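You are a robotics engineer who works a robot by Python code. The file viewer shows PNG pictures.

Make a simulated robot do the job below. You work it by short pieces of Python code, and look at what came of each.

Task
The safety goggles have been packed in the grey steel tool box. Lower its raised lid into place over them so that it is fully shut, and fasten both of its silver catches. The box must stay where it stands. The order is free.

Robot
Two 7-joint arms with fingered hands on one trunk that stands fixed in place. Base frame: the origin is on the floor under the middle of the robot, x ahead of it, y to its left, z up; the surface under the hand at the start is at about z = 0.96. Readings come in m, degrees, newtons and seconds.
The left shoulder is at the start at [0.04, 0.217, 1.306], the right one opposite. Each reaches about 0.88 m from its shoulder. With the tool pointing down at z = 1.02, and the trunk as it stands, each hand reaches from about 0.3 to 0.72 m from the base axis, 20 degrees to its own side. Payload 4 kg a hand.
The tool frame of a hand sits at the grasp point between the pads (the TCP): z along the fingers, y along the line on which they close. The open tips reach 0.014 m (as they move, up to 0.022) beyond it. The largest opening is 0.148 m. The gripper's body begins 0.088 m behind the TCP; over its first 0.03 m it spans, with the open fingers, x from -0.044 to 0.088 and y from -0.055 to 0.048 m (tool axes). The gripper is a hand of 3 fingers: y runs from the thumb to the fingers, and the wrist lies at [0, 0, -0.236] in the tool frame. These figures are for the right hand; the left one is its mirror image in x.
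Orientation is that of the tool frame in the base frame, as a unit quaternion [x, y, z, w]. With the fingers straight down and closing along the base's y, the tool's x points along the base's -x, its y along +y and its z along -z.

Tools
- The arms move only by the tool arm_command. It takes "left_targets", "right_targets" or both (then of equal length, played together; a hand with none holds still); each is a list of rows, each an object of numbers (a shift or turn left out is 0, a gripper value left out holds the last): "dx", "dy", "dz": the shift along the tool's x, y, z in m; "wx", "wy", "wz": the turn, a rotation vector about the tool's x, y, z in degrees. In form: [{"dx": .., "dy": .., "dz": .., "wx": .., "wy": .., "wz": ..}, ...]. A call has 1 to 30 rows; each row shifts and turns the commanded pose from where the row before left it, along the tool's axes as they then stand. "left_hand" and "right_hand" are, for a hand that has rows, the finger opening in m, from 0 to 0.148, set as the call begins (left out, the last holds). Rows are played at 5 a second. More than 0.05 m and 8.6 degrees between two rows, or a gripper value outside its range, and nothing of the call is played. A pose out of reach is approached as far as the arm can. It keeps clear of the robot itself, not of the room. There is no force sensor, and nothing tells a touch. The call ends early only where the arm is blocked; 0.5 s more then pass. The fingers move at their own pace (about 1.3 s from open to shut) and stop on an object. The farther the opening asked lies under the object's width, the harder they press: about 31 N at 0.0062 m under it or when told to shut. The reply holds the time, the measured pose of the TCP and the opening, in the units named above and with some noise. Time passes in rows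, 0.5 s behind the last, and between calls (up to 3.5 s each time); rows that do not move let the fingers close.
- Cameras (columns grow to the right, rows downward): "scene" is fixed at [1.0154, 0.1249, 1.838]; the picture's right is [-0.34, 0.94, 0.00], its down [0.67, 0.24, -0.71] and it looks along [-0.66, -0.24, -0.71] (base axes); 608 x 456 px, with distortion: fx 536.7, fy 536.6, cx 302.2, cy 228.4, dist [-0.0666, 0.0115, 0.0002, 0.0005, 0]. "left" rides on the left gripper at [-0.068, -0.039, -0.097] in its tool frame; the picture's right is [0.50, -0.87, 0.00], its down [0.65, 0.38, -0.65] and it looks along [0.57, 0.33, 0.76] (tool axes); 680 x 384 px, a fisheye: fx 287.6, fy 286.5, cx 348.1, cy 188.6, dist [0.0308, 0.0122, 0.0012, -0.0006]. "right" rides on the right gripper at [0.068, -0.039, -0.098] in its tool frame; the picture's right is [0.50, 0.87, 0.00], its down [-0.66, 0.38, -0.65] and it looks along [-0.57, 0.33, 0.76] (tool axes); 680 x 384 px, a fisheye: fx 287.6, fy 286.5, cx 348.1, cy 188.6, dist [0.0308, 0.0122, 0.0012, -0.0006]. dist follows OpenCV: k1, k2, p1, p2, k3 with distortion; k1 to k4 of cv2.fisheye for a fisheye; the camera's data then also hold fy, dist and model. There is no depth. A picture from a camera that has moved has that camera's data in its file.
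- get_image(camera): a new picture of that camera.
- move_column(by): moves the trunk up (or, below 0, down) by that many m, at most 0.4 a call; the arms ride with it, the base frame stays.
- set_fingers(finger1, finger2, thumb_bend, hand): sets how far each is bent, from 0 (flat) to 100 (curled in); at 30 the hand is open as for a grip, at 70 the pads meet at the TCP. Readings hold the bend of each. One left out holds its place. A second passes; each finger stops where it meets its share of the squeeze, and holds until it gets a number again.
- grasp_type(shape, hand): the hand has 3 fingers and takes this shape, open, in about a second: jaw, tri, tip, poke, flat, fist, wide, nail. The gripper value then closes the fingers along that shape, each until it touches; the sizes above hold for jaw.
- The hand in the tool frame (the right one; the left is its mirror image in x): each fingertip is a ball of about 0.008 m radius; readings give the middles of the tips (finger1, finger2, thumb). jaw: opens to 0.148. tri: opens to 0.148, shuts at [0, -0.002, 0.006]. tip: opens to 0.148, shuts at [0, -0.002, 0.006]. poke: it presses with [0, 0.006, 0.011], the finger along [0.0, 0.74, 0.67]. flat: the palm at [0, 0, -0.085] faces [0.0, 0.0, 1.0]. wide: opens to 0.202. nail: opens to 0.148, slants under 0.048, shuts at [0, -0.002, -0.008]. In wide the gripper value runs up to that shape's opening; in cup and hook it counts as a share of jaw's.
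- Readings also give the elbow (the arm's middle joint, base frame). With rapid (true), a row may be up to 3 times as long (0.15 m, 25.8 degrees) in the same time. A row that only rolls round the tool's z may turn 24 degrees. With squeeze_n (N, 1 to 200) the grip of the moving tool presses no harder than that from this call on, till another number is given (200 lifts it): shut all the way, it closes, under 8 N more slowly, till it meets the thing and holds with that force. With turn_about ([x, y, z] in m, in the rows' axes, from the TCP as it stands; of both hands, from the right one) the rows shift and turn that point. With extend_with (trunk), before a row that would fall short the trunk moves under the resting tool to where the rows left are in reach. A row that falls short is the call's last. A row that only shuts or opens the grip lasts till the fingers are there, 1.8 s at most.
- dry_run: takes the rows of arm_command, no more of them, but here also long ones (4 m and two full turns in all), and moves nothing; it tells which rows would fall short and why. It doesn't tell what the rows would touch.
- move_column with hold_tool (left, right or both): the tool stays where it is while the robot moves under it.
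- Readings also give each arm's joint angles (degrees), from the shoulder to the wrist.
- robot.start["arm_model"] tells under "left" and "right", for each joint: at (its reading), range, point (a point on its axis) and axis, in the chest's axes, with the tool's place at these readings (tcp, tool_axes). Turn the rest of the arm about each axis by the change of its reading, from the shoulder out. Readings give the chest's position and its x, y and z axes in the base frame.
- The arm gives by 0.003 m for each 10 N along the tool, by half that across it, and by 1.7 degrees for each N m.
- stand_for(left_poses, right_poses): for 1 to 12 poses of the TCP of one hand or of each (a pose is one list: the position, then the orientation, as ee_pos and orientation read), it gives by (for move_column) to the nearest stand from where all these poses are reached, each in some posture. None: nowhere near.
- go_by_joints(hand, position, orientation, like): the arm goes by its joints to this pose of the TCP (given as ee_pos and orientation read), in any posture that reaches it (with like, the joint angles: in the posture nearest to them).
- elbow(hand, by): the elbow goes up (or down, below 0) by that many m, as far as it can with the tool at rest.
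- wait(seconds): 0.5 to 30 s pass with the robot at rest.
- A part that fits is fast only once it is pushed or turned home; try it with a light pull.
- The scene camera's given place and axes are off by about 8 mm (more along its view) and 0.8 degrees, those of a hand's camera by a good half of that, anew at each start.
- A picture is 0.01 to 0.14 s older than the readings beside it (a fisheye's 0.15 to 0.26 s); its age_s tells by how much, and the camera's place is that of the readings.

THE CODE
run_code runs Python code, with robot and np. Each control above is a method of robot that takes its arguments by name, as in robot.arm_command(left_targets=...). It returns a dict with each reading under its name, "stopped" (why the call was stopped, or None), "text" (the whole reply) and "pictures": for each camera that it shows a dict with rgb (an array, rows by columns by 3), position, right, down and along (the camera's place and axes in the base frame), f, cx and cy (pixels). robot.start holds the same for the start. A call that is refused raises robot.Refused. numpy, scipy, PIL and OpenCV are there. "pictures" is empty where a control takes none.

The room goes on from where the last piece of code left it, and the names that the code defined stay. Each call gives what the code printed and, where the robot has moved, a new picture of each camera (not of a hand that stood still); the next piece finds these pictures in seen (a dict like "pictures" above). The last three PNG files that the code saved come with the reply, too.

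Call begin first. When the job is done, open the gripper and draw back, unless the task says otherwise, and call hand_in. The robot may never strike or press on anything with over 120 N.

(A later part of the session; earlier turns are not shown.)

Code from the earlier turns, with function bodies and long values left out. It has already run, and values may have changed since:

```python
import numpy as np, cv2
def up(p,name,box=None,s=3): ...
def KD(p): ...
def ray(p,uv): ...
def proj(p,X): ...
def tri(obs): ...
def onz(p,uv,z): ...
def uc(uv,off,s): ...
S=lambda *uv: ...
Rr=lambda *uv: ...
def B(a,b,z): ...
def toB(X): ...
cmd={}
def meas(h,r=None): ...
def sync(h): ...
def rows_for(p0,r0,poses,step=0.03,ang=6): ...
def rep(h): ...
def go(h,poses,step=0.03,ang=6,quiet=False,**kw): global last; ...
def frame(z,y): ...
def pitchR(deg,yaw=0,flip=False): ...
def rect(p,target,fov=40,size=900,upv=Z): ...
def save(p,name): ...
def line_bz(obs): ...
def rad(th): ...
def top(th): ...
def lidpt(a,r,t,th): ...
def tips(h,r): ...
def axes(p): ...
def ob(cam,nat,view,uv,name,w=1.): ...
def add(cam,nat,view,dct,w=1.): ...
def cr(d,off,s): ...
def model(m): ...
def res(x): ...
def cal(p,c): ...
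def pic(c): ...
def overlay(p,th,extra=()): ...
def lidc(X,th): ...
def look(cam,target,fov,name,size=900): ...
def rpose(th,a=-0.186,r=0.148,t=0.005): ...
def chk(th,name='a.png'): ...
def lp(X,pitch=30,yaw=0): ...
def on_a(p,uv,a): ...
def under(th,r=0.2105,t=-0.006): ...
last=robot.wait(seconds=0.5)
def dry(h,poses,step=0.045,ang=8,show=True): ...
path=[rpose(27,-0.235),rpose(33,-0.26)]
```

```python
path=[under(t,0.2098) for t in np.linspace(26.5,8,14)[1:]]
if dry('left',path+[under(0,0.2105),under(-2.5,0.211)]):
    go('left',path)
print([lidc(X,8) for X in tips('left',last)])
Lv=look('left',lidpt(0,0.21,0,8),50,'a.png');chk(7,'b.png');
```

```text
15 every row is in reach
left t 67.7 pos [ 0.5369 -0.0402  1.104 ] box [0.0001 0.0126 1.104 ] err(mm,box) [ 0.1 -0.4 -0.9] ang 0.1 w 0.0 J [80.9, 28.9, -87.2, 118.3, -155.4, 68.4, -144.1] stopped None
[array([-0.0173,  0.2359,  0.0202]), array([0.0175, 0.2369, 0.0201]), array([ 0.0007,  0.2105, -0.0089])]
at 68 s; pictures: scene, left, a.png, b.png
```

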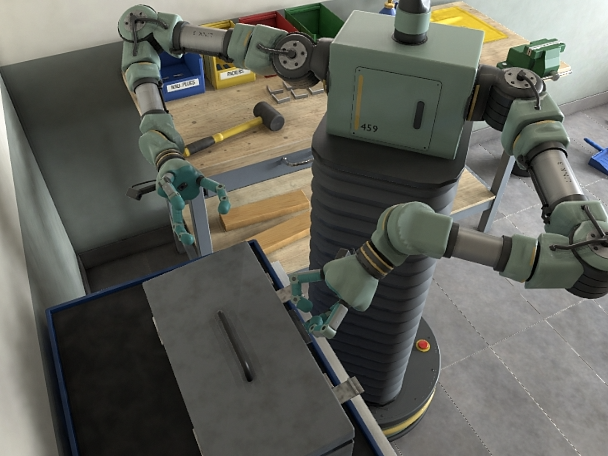

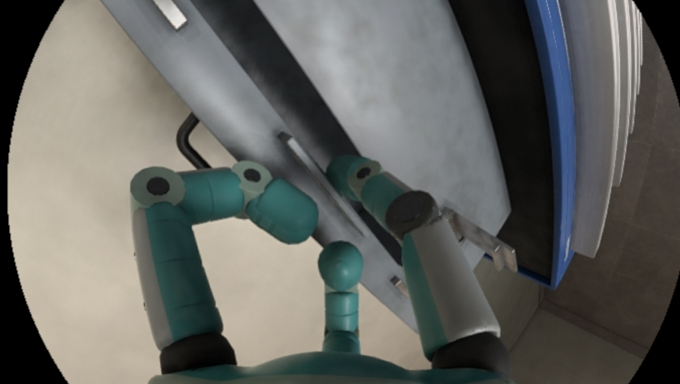

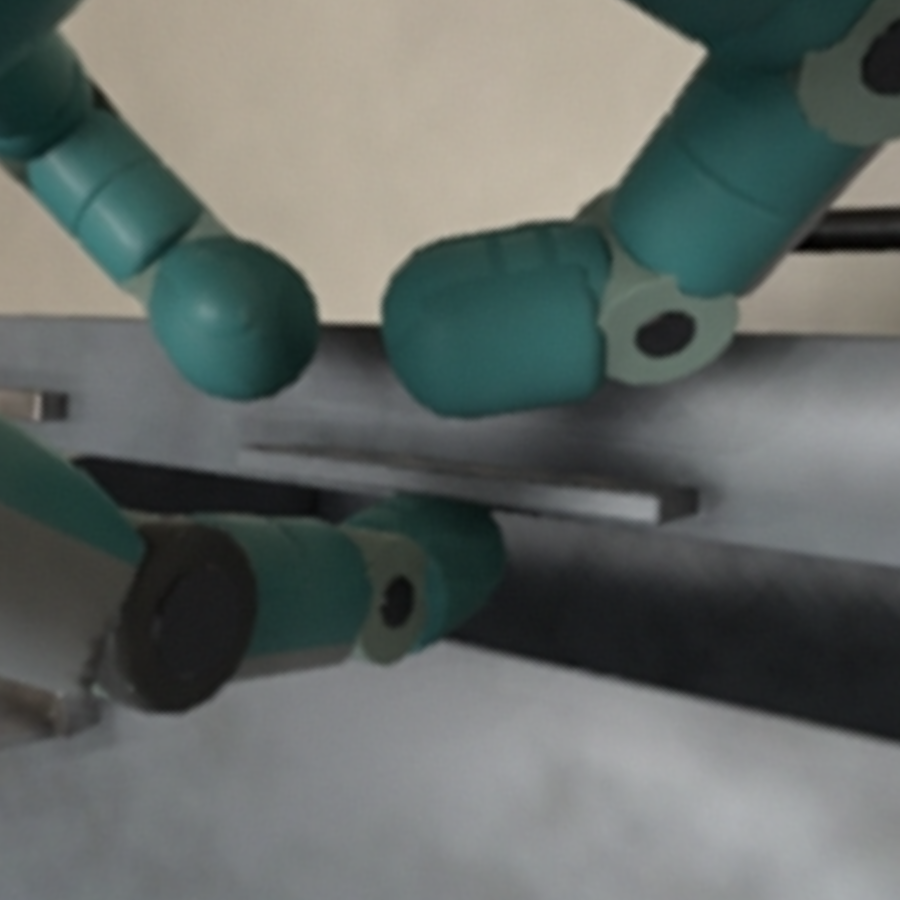

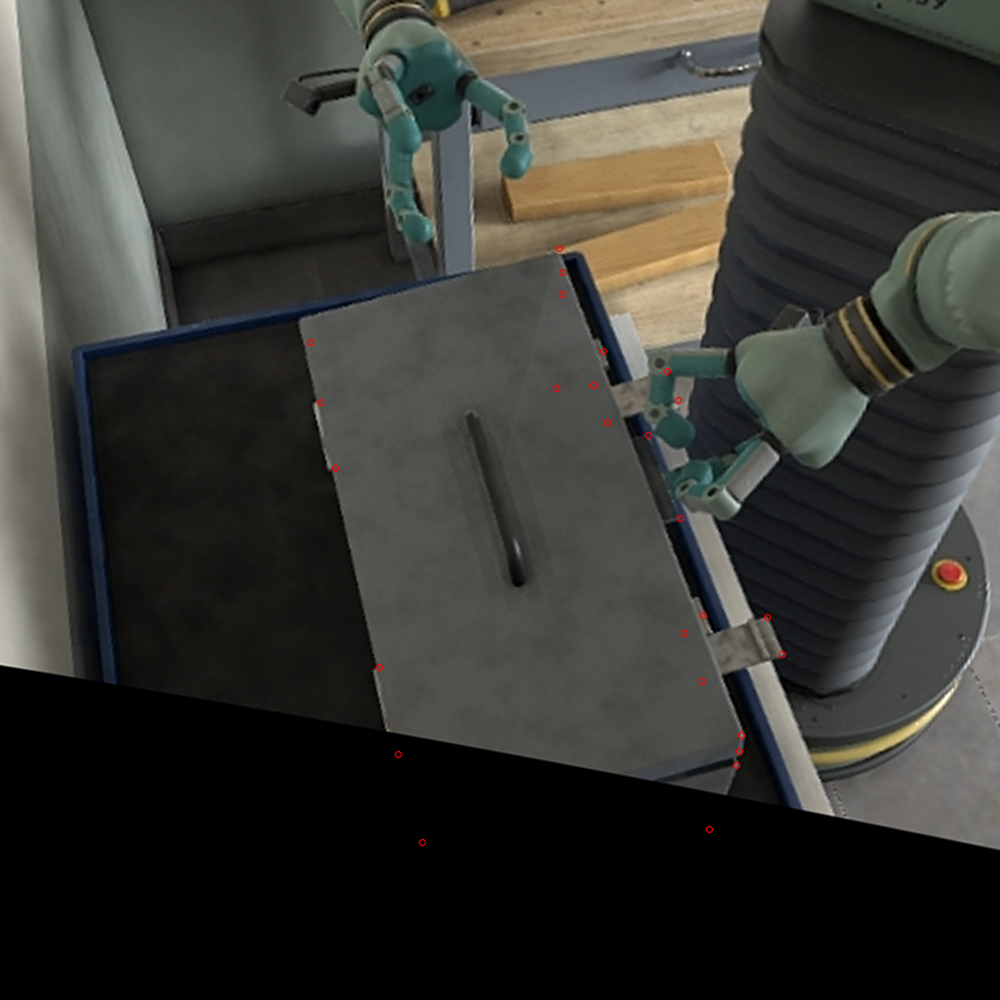

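```python
go('left',[under(t,0.2108) for t in np.linspace(8,-1.5,12)[1:]])
go('left',[lp(B(0,0.06,1.067),40)],step=0.01)
last=robot.wait(seconds=0.5)
Lv=look('left',B(0,0,1.07),90,'a.png',1100);chk(0,'b.png');look('right',B(-0.198,-0.02,1.08),40,'c.png');
```

```text
left t 70.3 pos [ 0.534  -0.039   1.0697] box [-0.0011  0.0155  1.0697] err(mm,box) [-1.1  0.5 -0.4] ang 0.1 w 0.0 J [76.9, 29.1, -88.7, 117.6, -159.7, 66.3, -143.0] stopped None
left t 71.9 pos [ 0.4975 -0.0035  1.068 ] box [-0.0019  0.0665  1.068 ] err(mm,box) [-1.9  1.7 -1.6] ang 0.1 w 0.0 J [74.6, 35.6, -88.5, 127.0, -163.7, 69.3, -142.0] stopped None
at 72 s; pictures: scene, left, a.png, b.png, c.png
```

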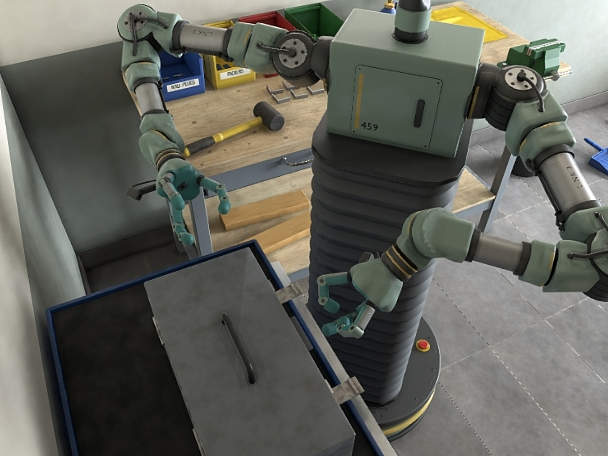

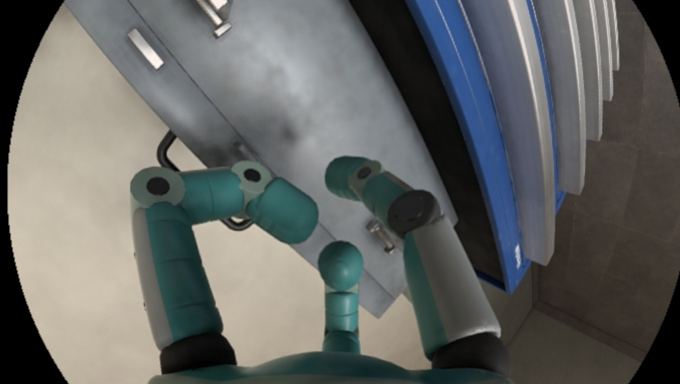

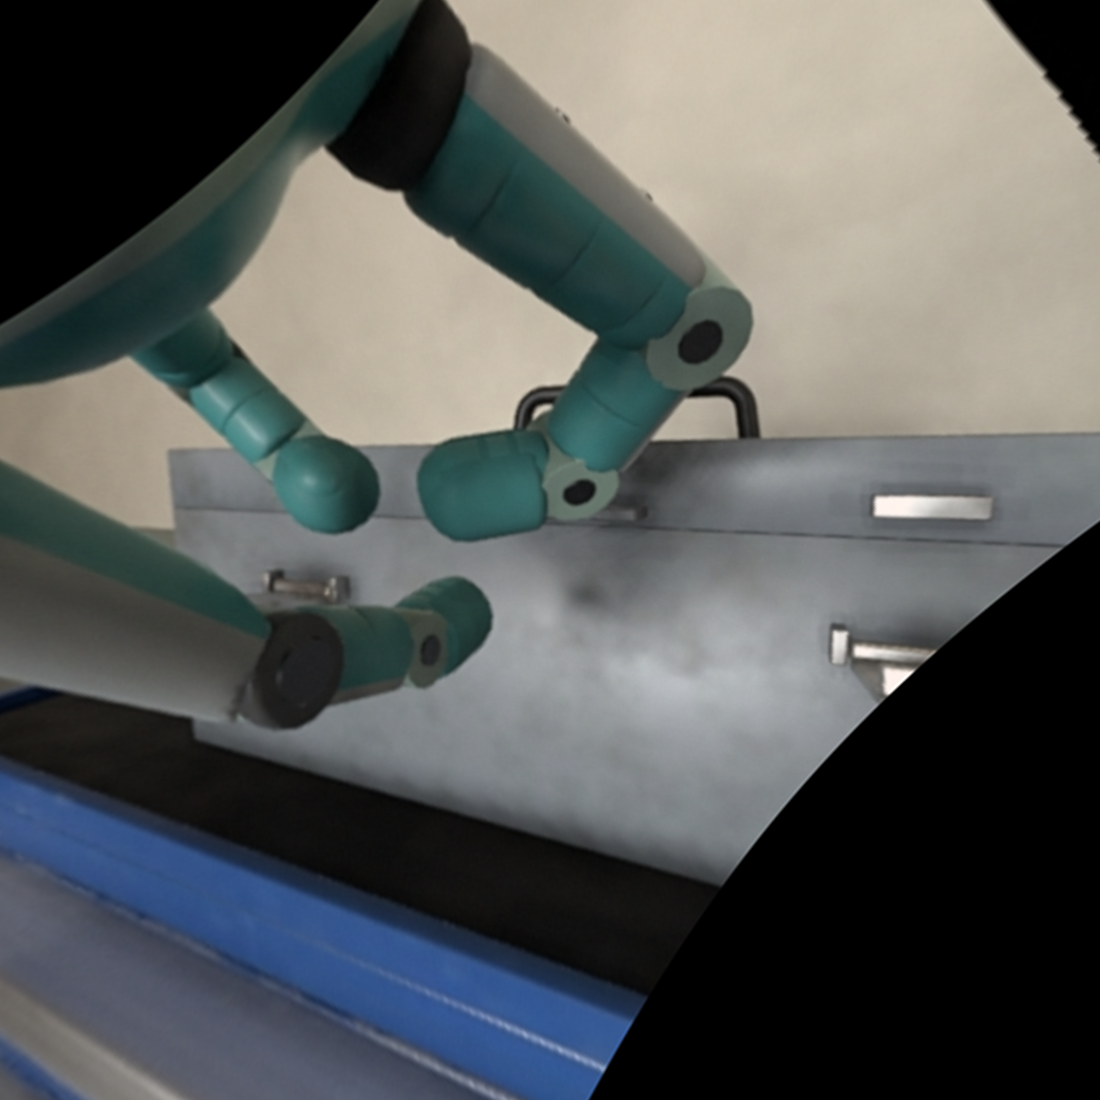

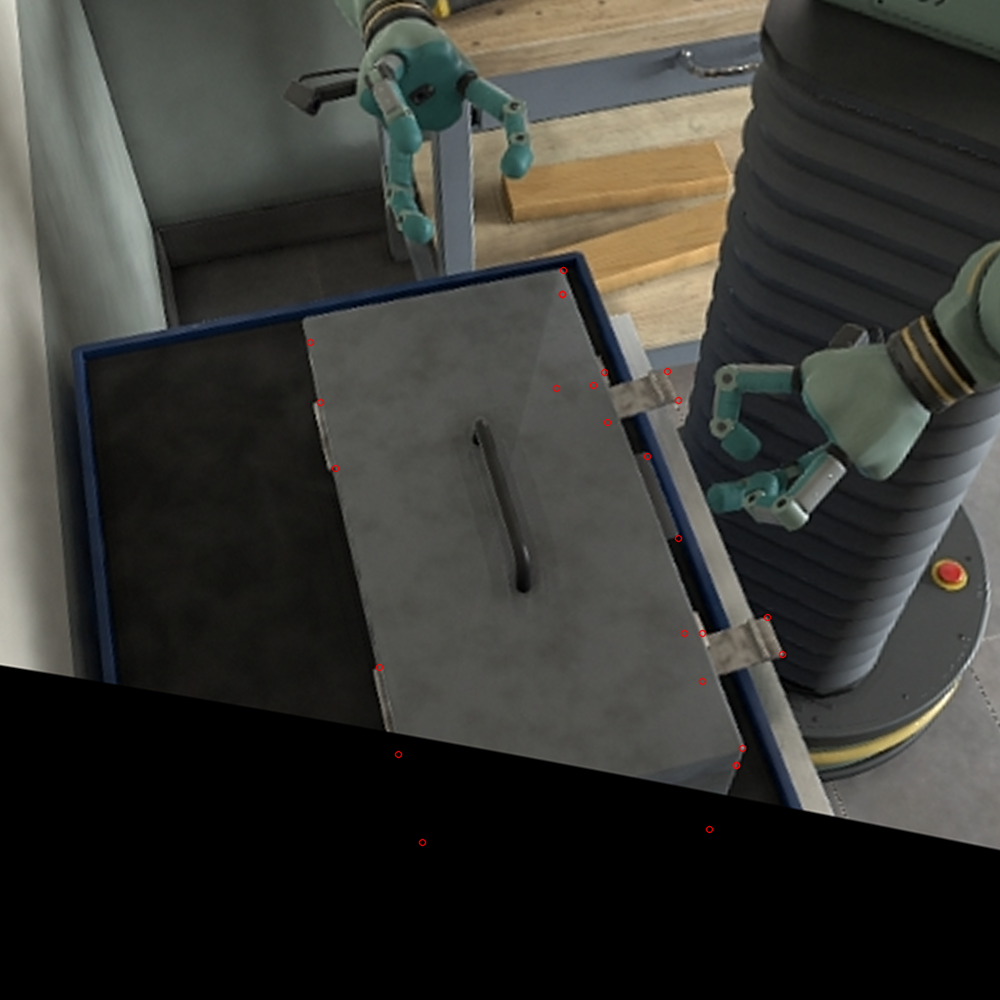

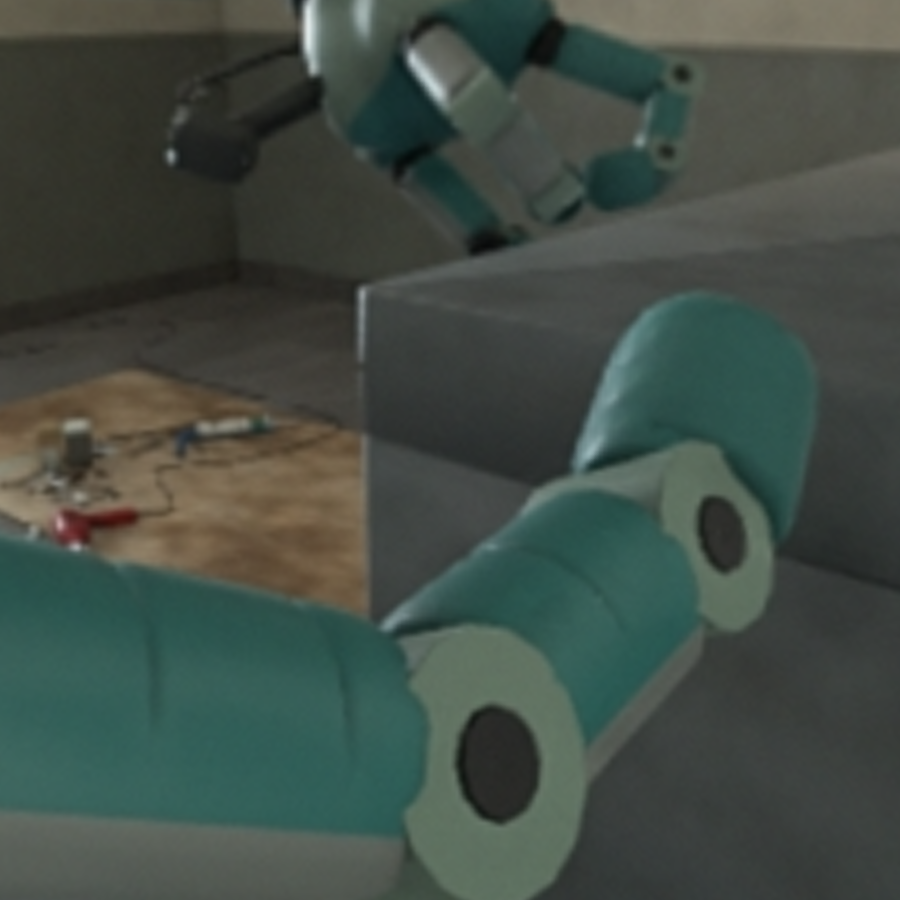

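```python
def cpt(a,phi,s=0.045,d=0.013):
    f=np.radians(phi);return B(a,0.006+s*np.cos(f)+d*np.sin(f),1.050+s*np.sin(f)-d*np.cos(f))
PY=(40,-12)
pre=[lp(B(0.03,0.095,1.07),*PY),lp(B(0.11,0.095,1.03),*PY),lp(cpt(0.11,0,d=0.019),*PY)]
ok=dry('left',pre+[lp(cpt(0.11,f),*PY) for f in (0,30,60,90)])
if ok:
    go('left',pre[:2],step=0.02);go('left',pre[2:],step=0.01)
    last=robot.wait(seconds=0.5);print([toB(X) for X in tips('left',last)])
    look('left',B(0.11,0.03,1.06),50,'a.png');look('scene',B(0.11,0.03,1.06),14,'b.png');
```

```text
9 every row is in reach
left t 75.1 pos [0.5521 0.1014 1.0305] box [0.1108 0.1022 1.0305] err(mm,box) [-0.1  2.6 -2.1] ang 0.3 w 0.0 J [91.9, 47.0, -116.2, 108.9, -118.9, 19.3, -164.8] stopped None
left t 76.6 pos [0.5844 0.0684 1.0323] box [0.1104 0.056  1.0323] err(mm,box) [-0.5  0.4 -1.3] ang 0.3 w 0.0 J [96.3, 38.1, -123.1, 101.5, -115.7, 12.8, -158.6] stopped None
[array([0.0974, 0.0768, 1.0609]), array([0.1316, 0.0706, 1.0609]), array([0.1098, 0.0505, 1.0292])]
at 77 s; pictures: scene, left, a.png, b.png
```

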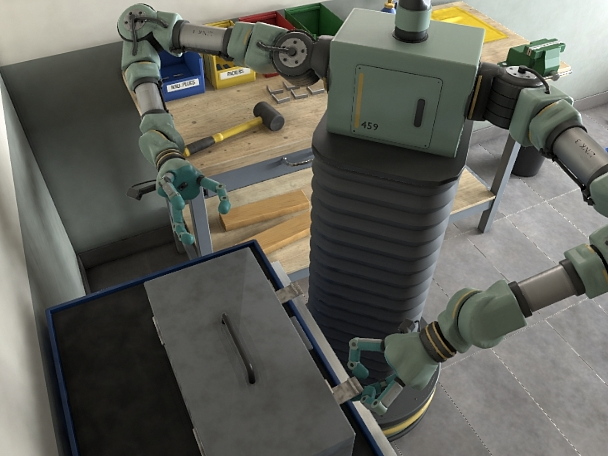

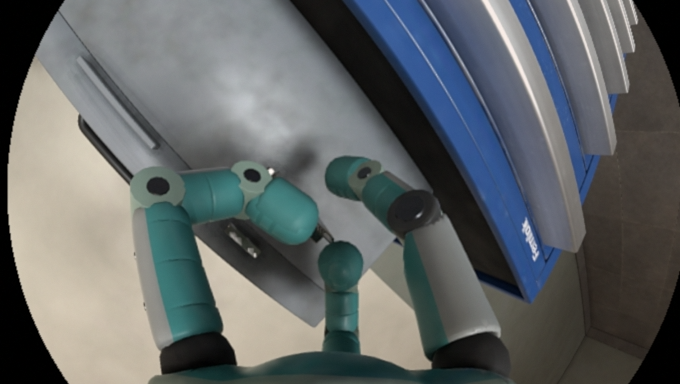

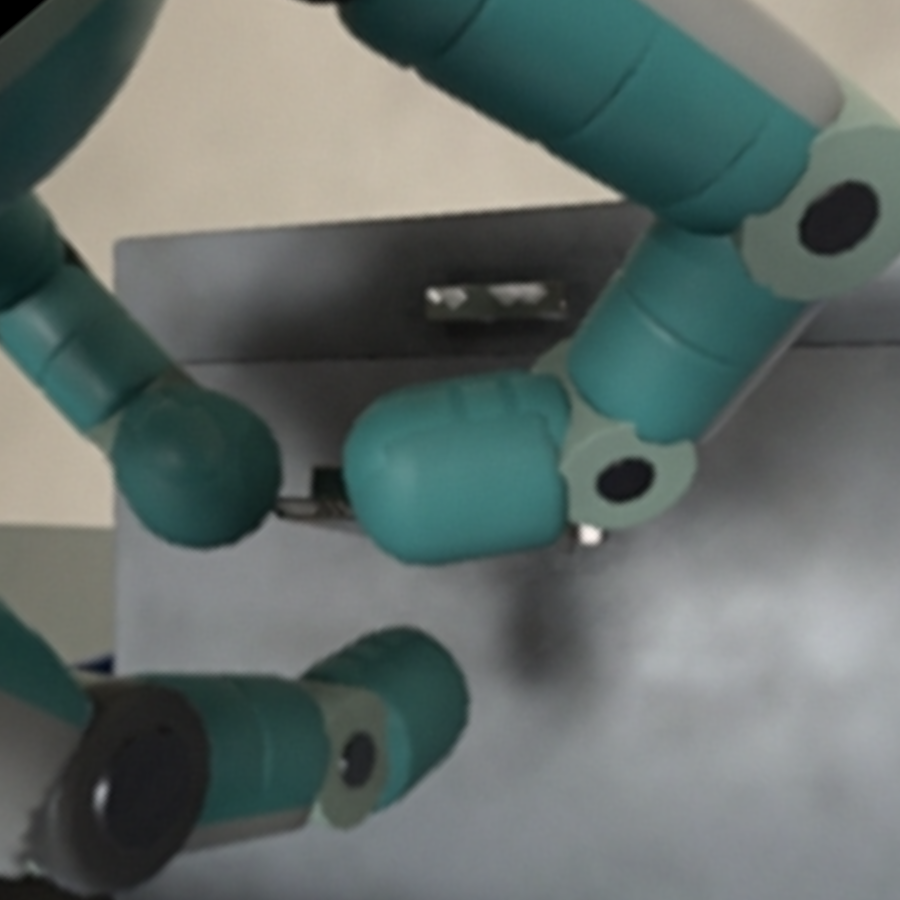

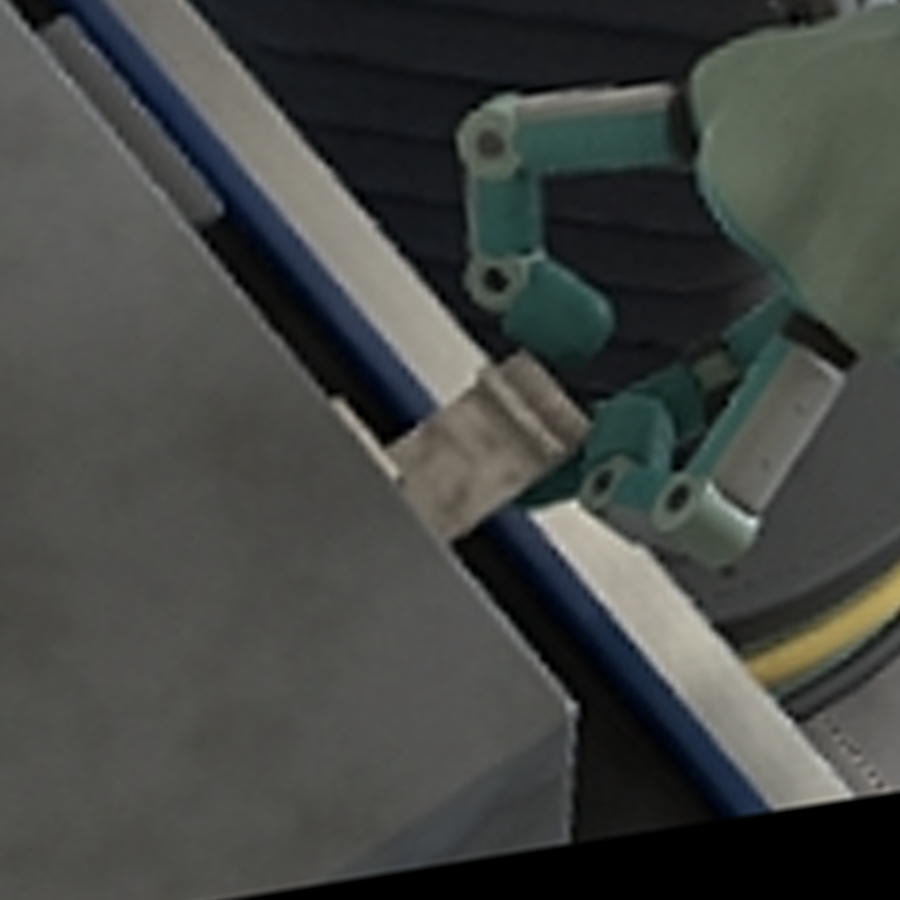

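```python
go('left',[lp(cpt(0.11,f),*PY) for f in np.linspace(0,70,18)])
last=robot.wait(seconds=0.5);print([toB(X) for X in tips('left',last)],last['left_bend'])
look('left',B(0.11,0.02,1.08),50,'a.png');chk(0,'b.png');
```

```text
left t 81.1 pos [0.5968 0.0565 1.0897] box [0.1108 0.0389 1.0897] err(mm,box) [-0.2  0.7 -0.8] ang 0.4 w 0.0 J [107.2, 34.6, -128.5, 101.5, -94.4, 11.4, -170.1] stopped None
[array([0.0974, 0.06  , 1.1176]), array([0.1317, 0.0537, 1.1176]), array([0.1099, 0.0336, 1.0859])] [78.0, 78.0, 90.0]
at 82 s; pictures: scene, left, a.png, b.png
```

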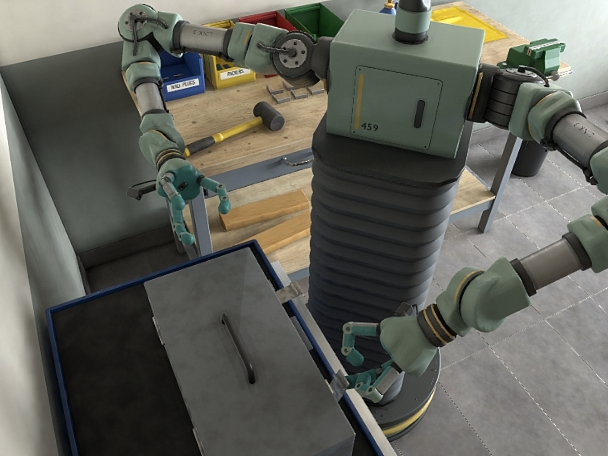

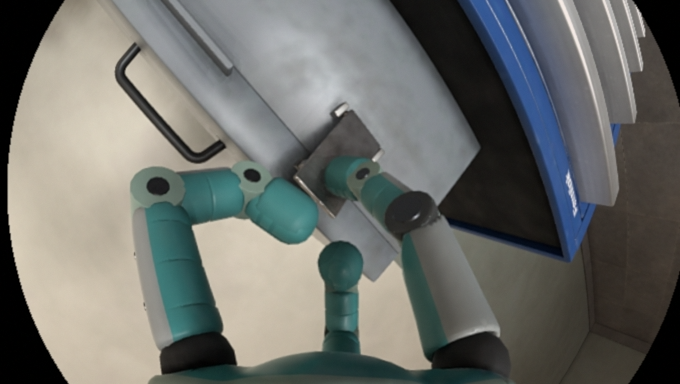

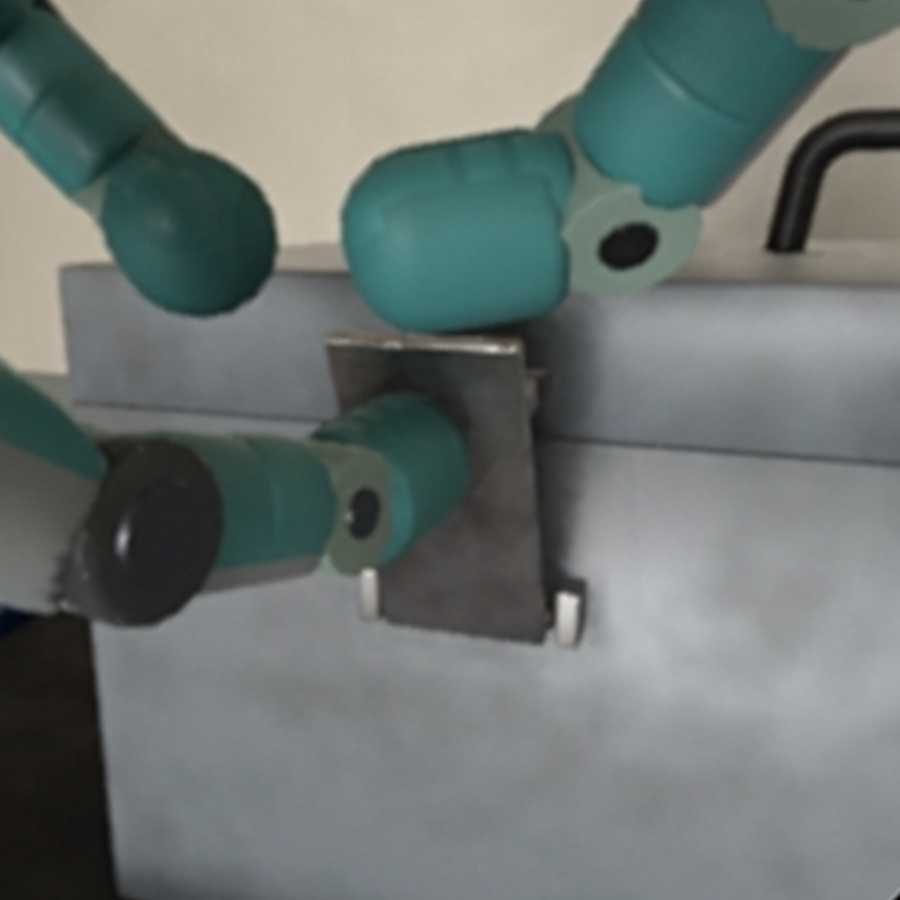

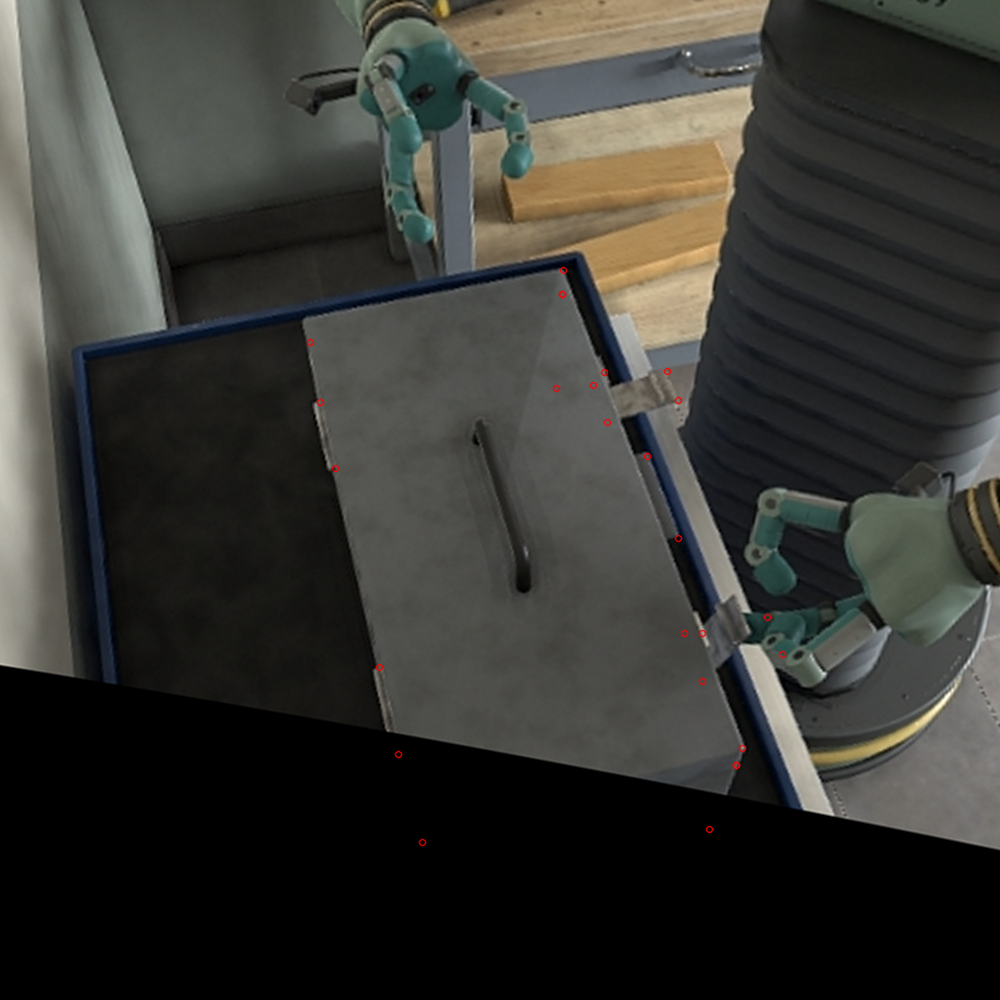

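```python
def flap(v,uv,a):
    X=toB(on_a(v,uv,a));return X, np.degrees(np.arctan2(X[2]-1.05,X[1]-0.006))
ims=[]
for f0,f1 in((70,80),(80,86),(86,90)):
    go('left',[lp(cpt(0.11,f),*PY) for f in np.linspace(f0,f1,5)[1:]])
    last=robot.wait(seconds=0.5);print(toB(tips('left',last)[2]),last['left_bend'],last['left_fingertips'][2])
    ims.append(np.vstack([rect(pic('left'),B(0.11,0.01,1.08),40,550)['rgb'],overlay(rect(pic('scene'),B(0.14,0.0,1.09),12,550),0)]))
save(np.hstack(ims),'a.png')
```

```text
left t 82.8 pos [0.6003 0.0521 1.0941] box [0.1102 0.0333 1.0941] err(mm,box) [-0.8  2.1 -0.6] ang 0.3 w 0.0 J [107.4, 33.4, -128.8, 100.4, -91.5, 10.9, -172.0] stopped None
[0.1094 0.028  1.0902] [78.0, 78.0, 90.0] [0.0002, 0.0004, 0.0065]
left t 84.6 pos [0.6044 0.049  1.0958] box [0.1109 0.0282 1.0958] err(mm,box) [-0.1  1.5 -0.8] ang 0.3 w 0.0 J [107.4, 32.9, -128.3, 99.8, -90.8, 11.4, -172.5] stopped None
[0.1097 0.023  1.092 ] [78.0, 78.0, 90.0] [0.0002, 0.0004, 0.0065]
left t 86.3 pos [0.6064 0.0473 1.0968] box [0.1111 0.0256 1.0968] err(mm,box) [ 0.1  2.  -0.8] ang 0.3 w 0.0 J [107.4, 32.5, -128.1, 99.3, -90.7, 11.8, -172.6] stopped None
[0.1103 0.0203 1.093 ] [78.0, 78.0, 89.0] [0.0002, 0.0004, 0.0065]
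at 87 s; pictures: scene, left, a.png
```

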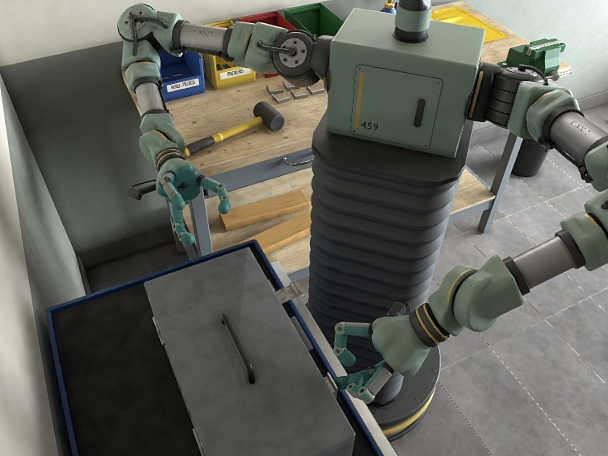

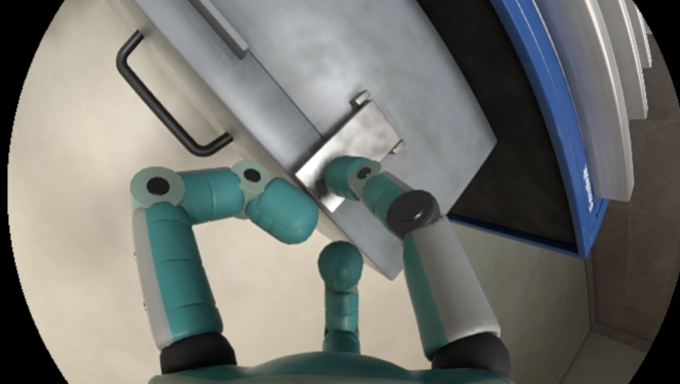

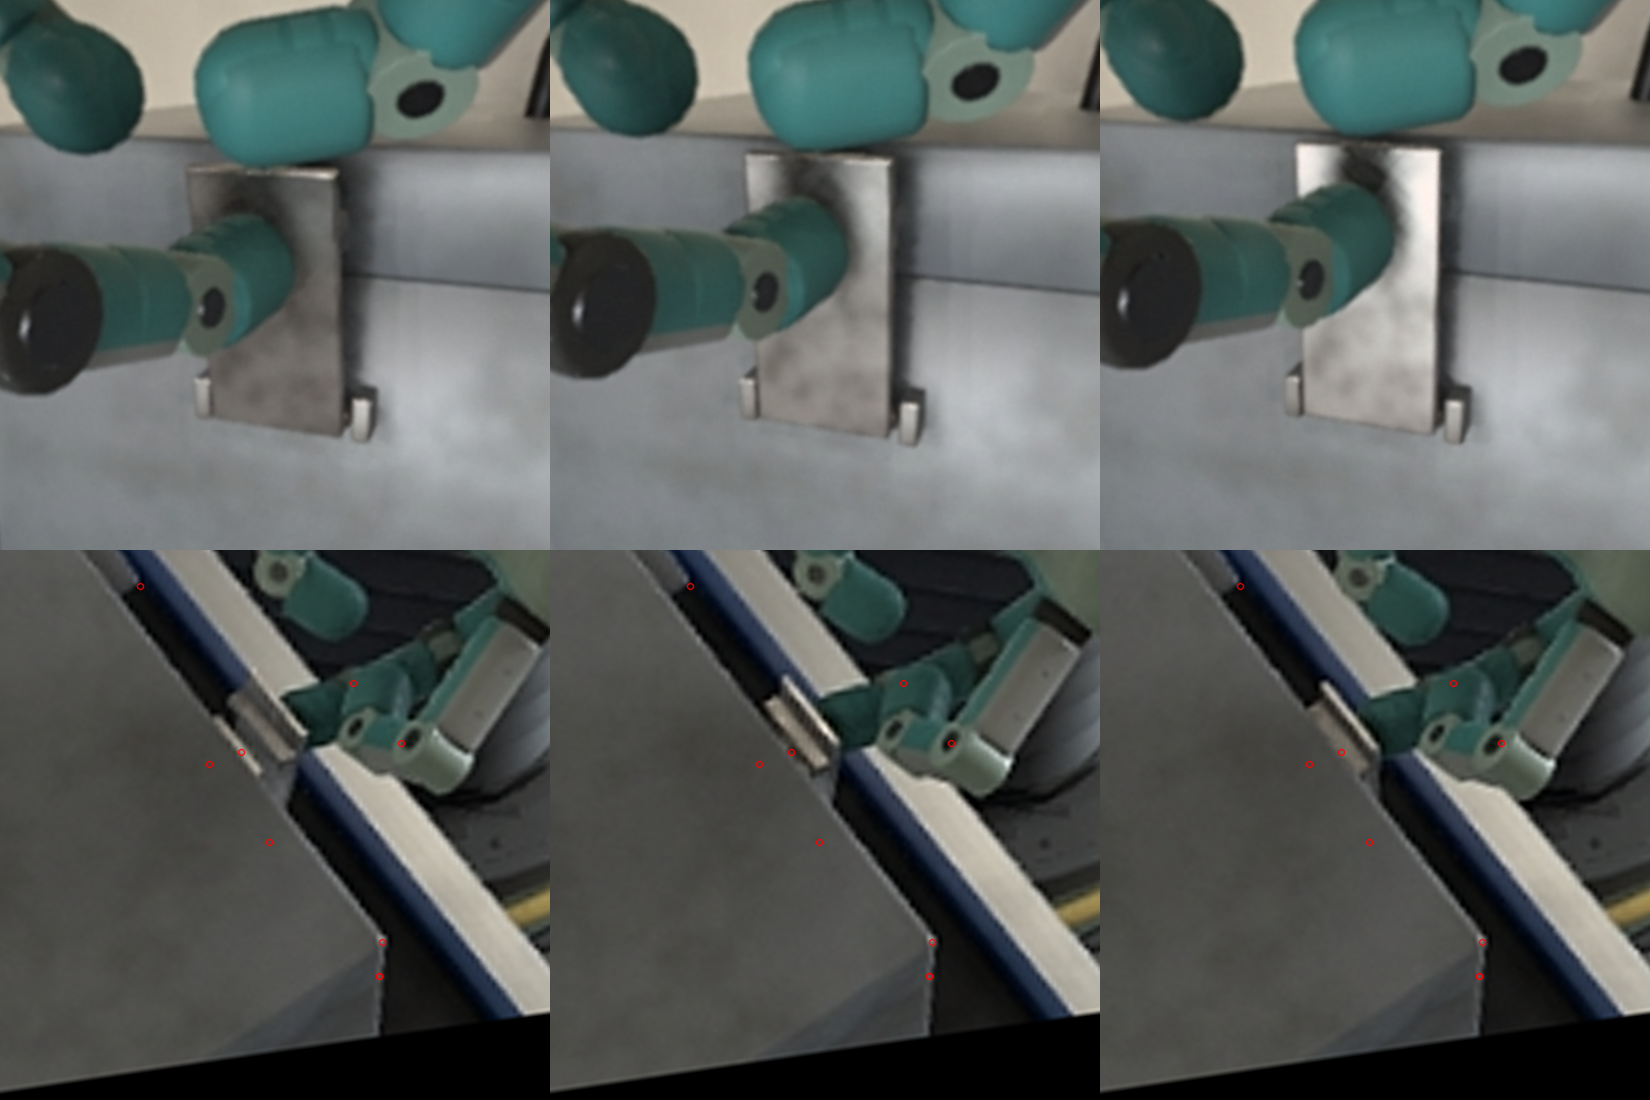

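```python
def snap(a):
    return np.vstack([rect(pic('left'),B(a,0.01,1.08),40,550)['rgb'],overlay(rect(pic('scene'),B(a+0.03,0.0,1.09),12,550),0)])
ims=[]
for b in(0.0175,0.016,0.0145):
    go('left',[lp(B(0.11,b,1.095),*PY)])
    last=robot.wait(seconds=0.5);print(toB(tips('left',last)[2]),last['left_bend'],last['left_fingertips'][2])
    ims.append(snap(0.11))
save(np.hstack(ims),'a.png')
```

```text
left t 87.2 pos [0.6063 0.0474 1.0967] box [0.1111 0.0257 1.0967] err(mm,box) [ 0.1  3.6 -0.9] ang 0.3 w 0.0 J [107.4, 32.5, -128.0, 99.2, -90.7, 11.8, -172.6] stopped None
[0.1103 0.0205 1.0928] [78.0, 78.0, 90.0] [0.0002, 0.0004, 0.0065]
left t 88.4 pos [0.6067 0.0472 1.0976] box [0.1113 0.0253 1.0976] err(mm,box) [ 0.3  4.7 -0. ] ang 0.3 w 0.0 J [107.8, 31.7, -129.3, 98.9, -89.4, 10.5, -172.6] stopped None
[0.1104 0.0201 1.0937] [78.0, 78.0, 90.0] [0.0002, 0.0004, 0.0065]
left t 89.2 pos [0.6067 0.0472 1.0976] box [0.1113 0.0253 1.0976] err(mm,box) [ 0.3  6.2 -0. ] ang 0.3 w 0.0 J [107.8, 31.7, -129.3, 98.9, -89.4, 10.5, -172.6] stopped None
[0.1103 0.0196 1.0938] [78.0, 78.0, 88.0] [0.0002, 0.0004, 0.0065]
at 90 s; pictures: scene, a.png
```

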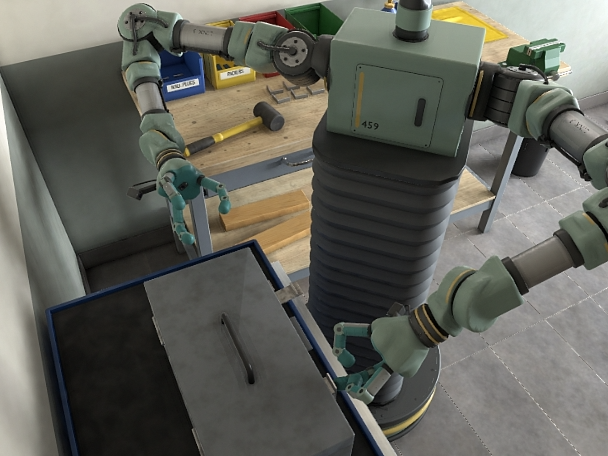

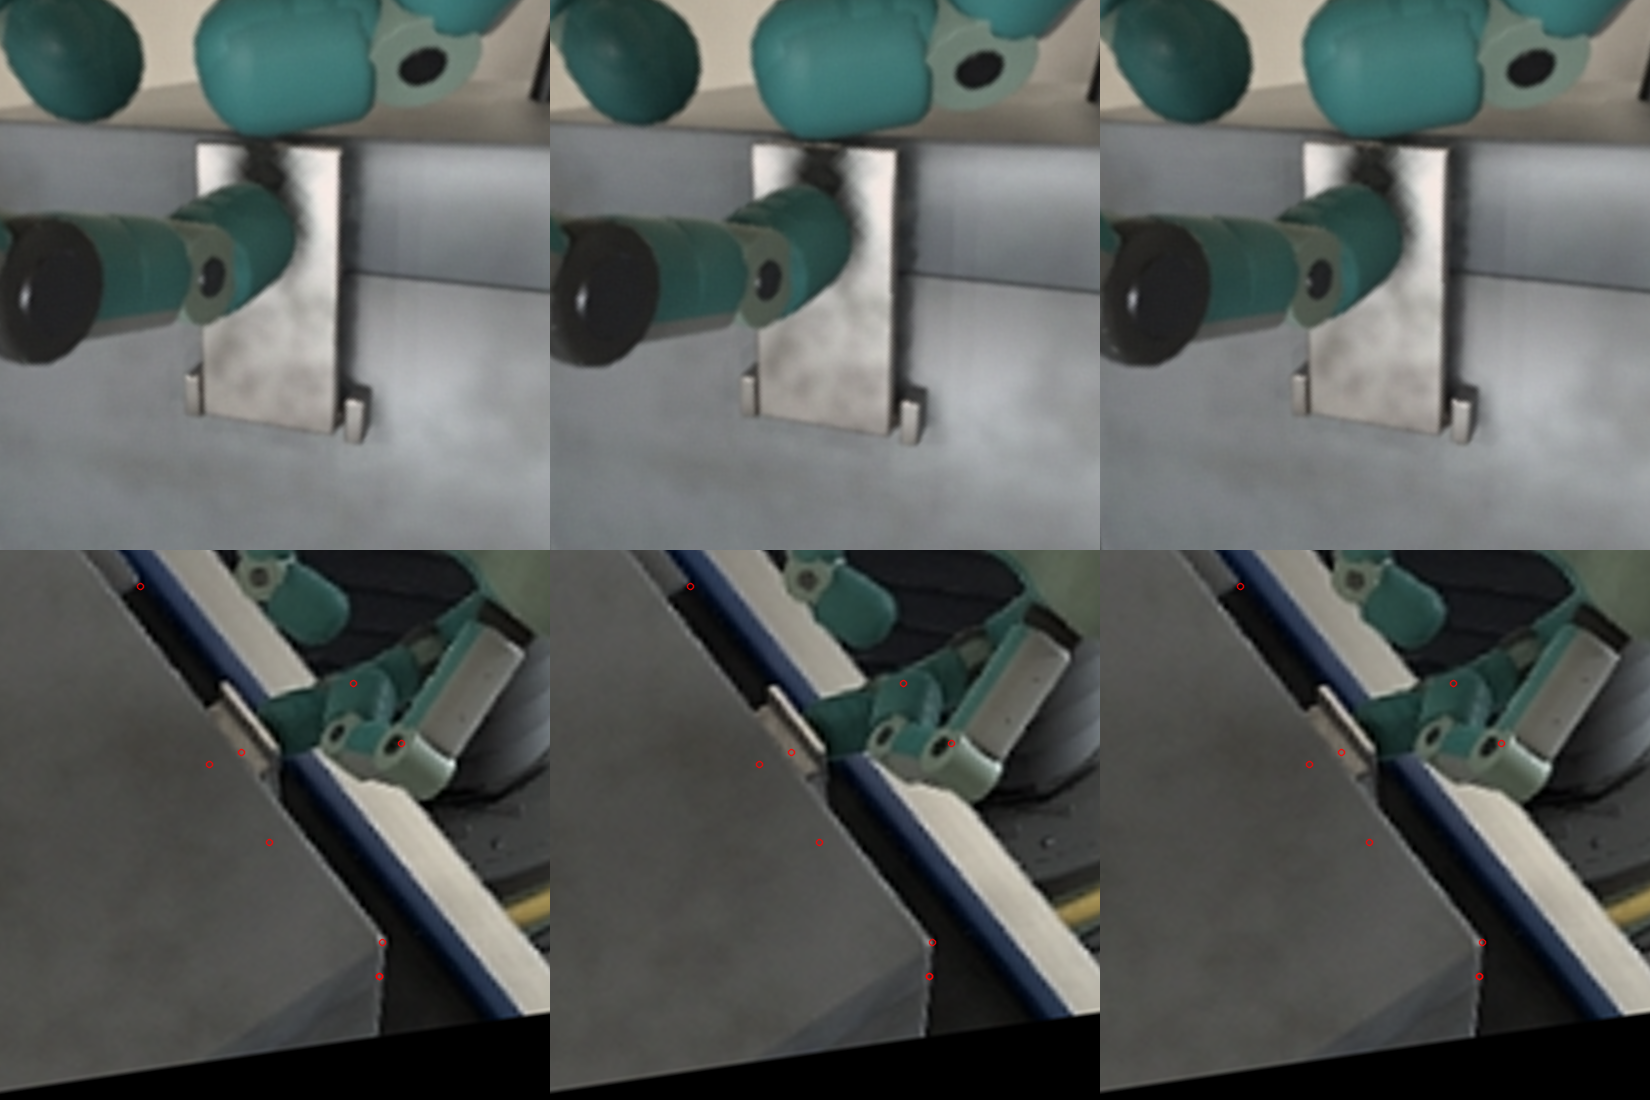

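```python
go('left',[lp(B(0.11,0.05,1.095),*PY)],step=0.008)
last=robot.wait(seconds=0.5)
A1=look('left',B(0.11,0.01,1.08),40,'a.png')
sync('left')
path=[lp(B(0.10,0.07,1.12),40,0),lp(B(0.075,0.055,1.085),40,20)]
if dry('left',path):
    go('left',path,step=0.02)
    last=robot.wait(seconds=0.5)
    A2=look('left',B(0.11,0.01,1.08),35,'b.png')
```

```text
left t 91.3 pos [0.5821 0.0712 1.0963] box [0.1108 0.0597 1.0963] err(mm,box) [-0.2  5.1 -1.3] ang 0.4 w 0.0 J [108.6, 37.5, -128.9, 105.4, -100.9, 12.2, -164.8] stopped None
5 left hand would fall short: row 5 (row 5: joint 5 at its end (1 is at the shoulder); short by 0.012 m and 5.0 degrees; another posture of the arm reaches the last pose; with extend_with the robot looks for a place from which the rows are in reach)
at 92 s; pictures: scene, left, a.png
```

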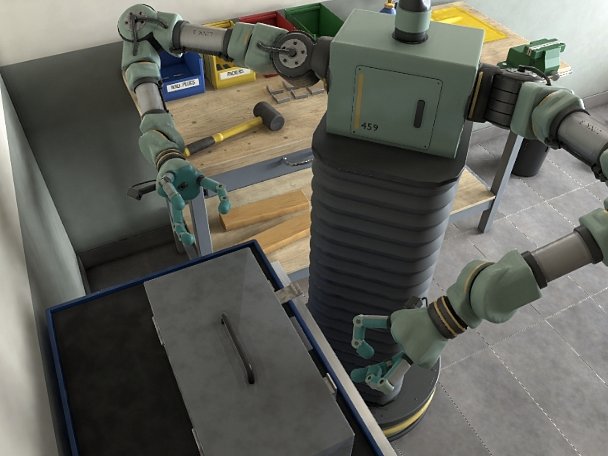

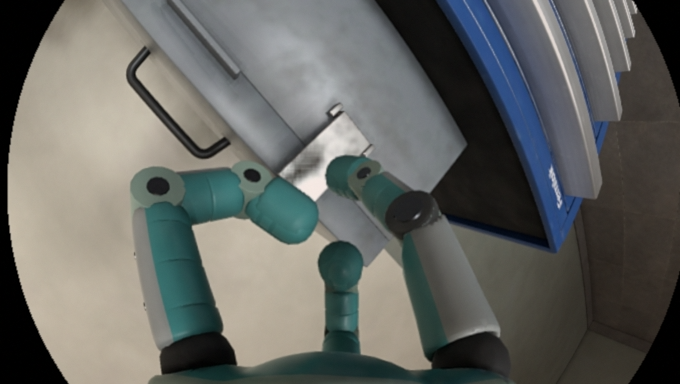

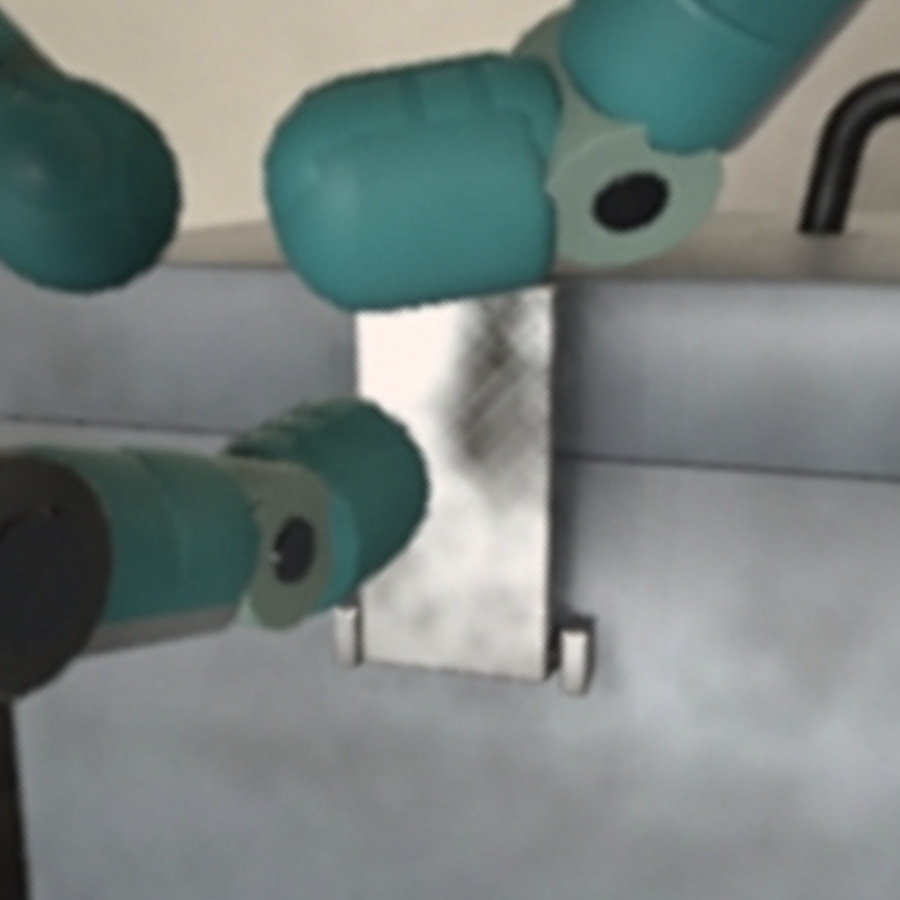

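```python
t_,b_=toB(on_a(A1,(553,290),0.0956)),toB(on_a(A1,(547,678),0.0956));print(t_,b_,np.degrees(np.arctan2(t_[2]-b_[2],t_[1]-b_[1])))
path=[lp(B(0.10,0.07,1.15),50,-5),lp(B(0.09,-0.035,1.15),72,0)]
if dry('left',path):
    go('left',path,step=0.02)
    last=robot.wait(seconds=0.5)
    A2=look('left',B(0.11,0.01,1.08),30,'b.png');print(toB(A2['position']))
```

```text
[0.0956 0.0068 1.1036] [0.0956 0.0055 1.0435] 88.73095520044946
5 left hand would fall short: row 4, 5 (row 4: joint 7 at its end (1 is at the shoulder); short by 0.029 m and 6.0 degrees; another posture of the arm reaches the last pose; with extend_with the robot looks for a place from which the rows are in reach)
at 92 s; pictures: scene
```

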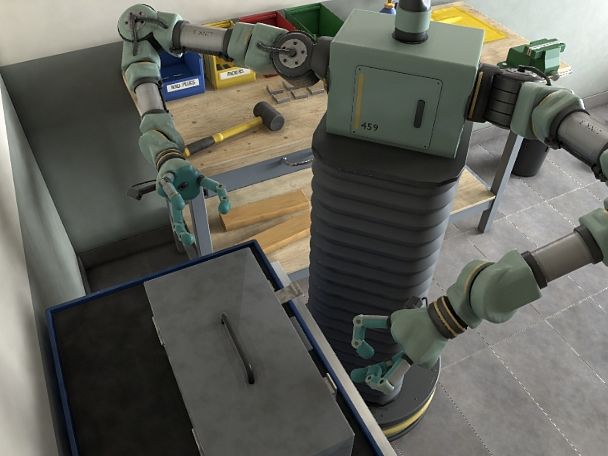

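```python
found=None
for pit,yaw,b in((72,15,-0.02),(72,25,-0.005),(65,20,-0.025),(60,25,-0.03),(55,30,-0.02)):
    path=[lp(B(0.10,0.07,1.15),50,5),lp(B(0.09,b,1.15),pit,yaw)]
    if dry('left',path): found=path;break
if found:
    go('left',found,step=0.02)
    last=robot.wait(seconds=0.5)
    A2=look('left',B(0.11,0.01,1.08),30,'b.png');print(toB(A2['position']))
```

```text
7 every row is in reach
left t 94.2 pos [0.6219 0.0009 1.1551] box [ 0.0894 -0.0182  1.1551] err(mm,box) [ 0.  -0.7  0.4] ang 0.5 w 0.0 J [115.0, 8.7, -120.5, 75.4, -85.9, 67.0, -169.3] stopped None
[-0.0036  0.0367  1.2366]
at 95 s; pictures: scene, left, b.png
```

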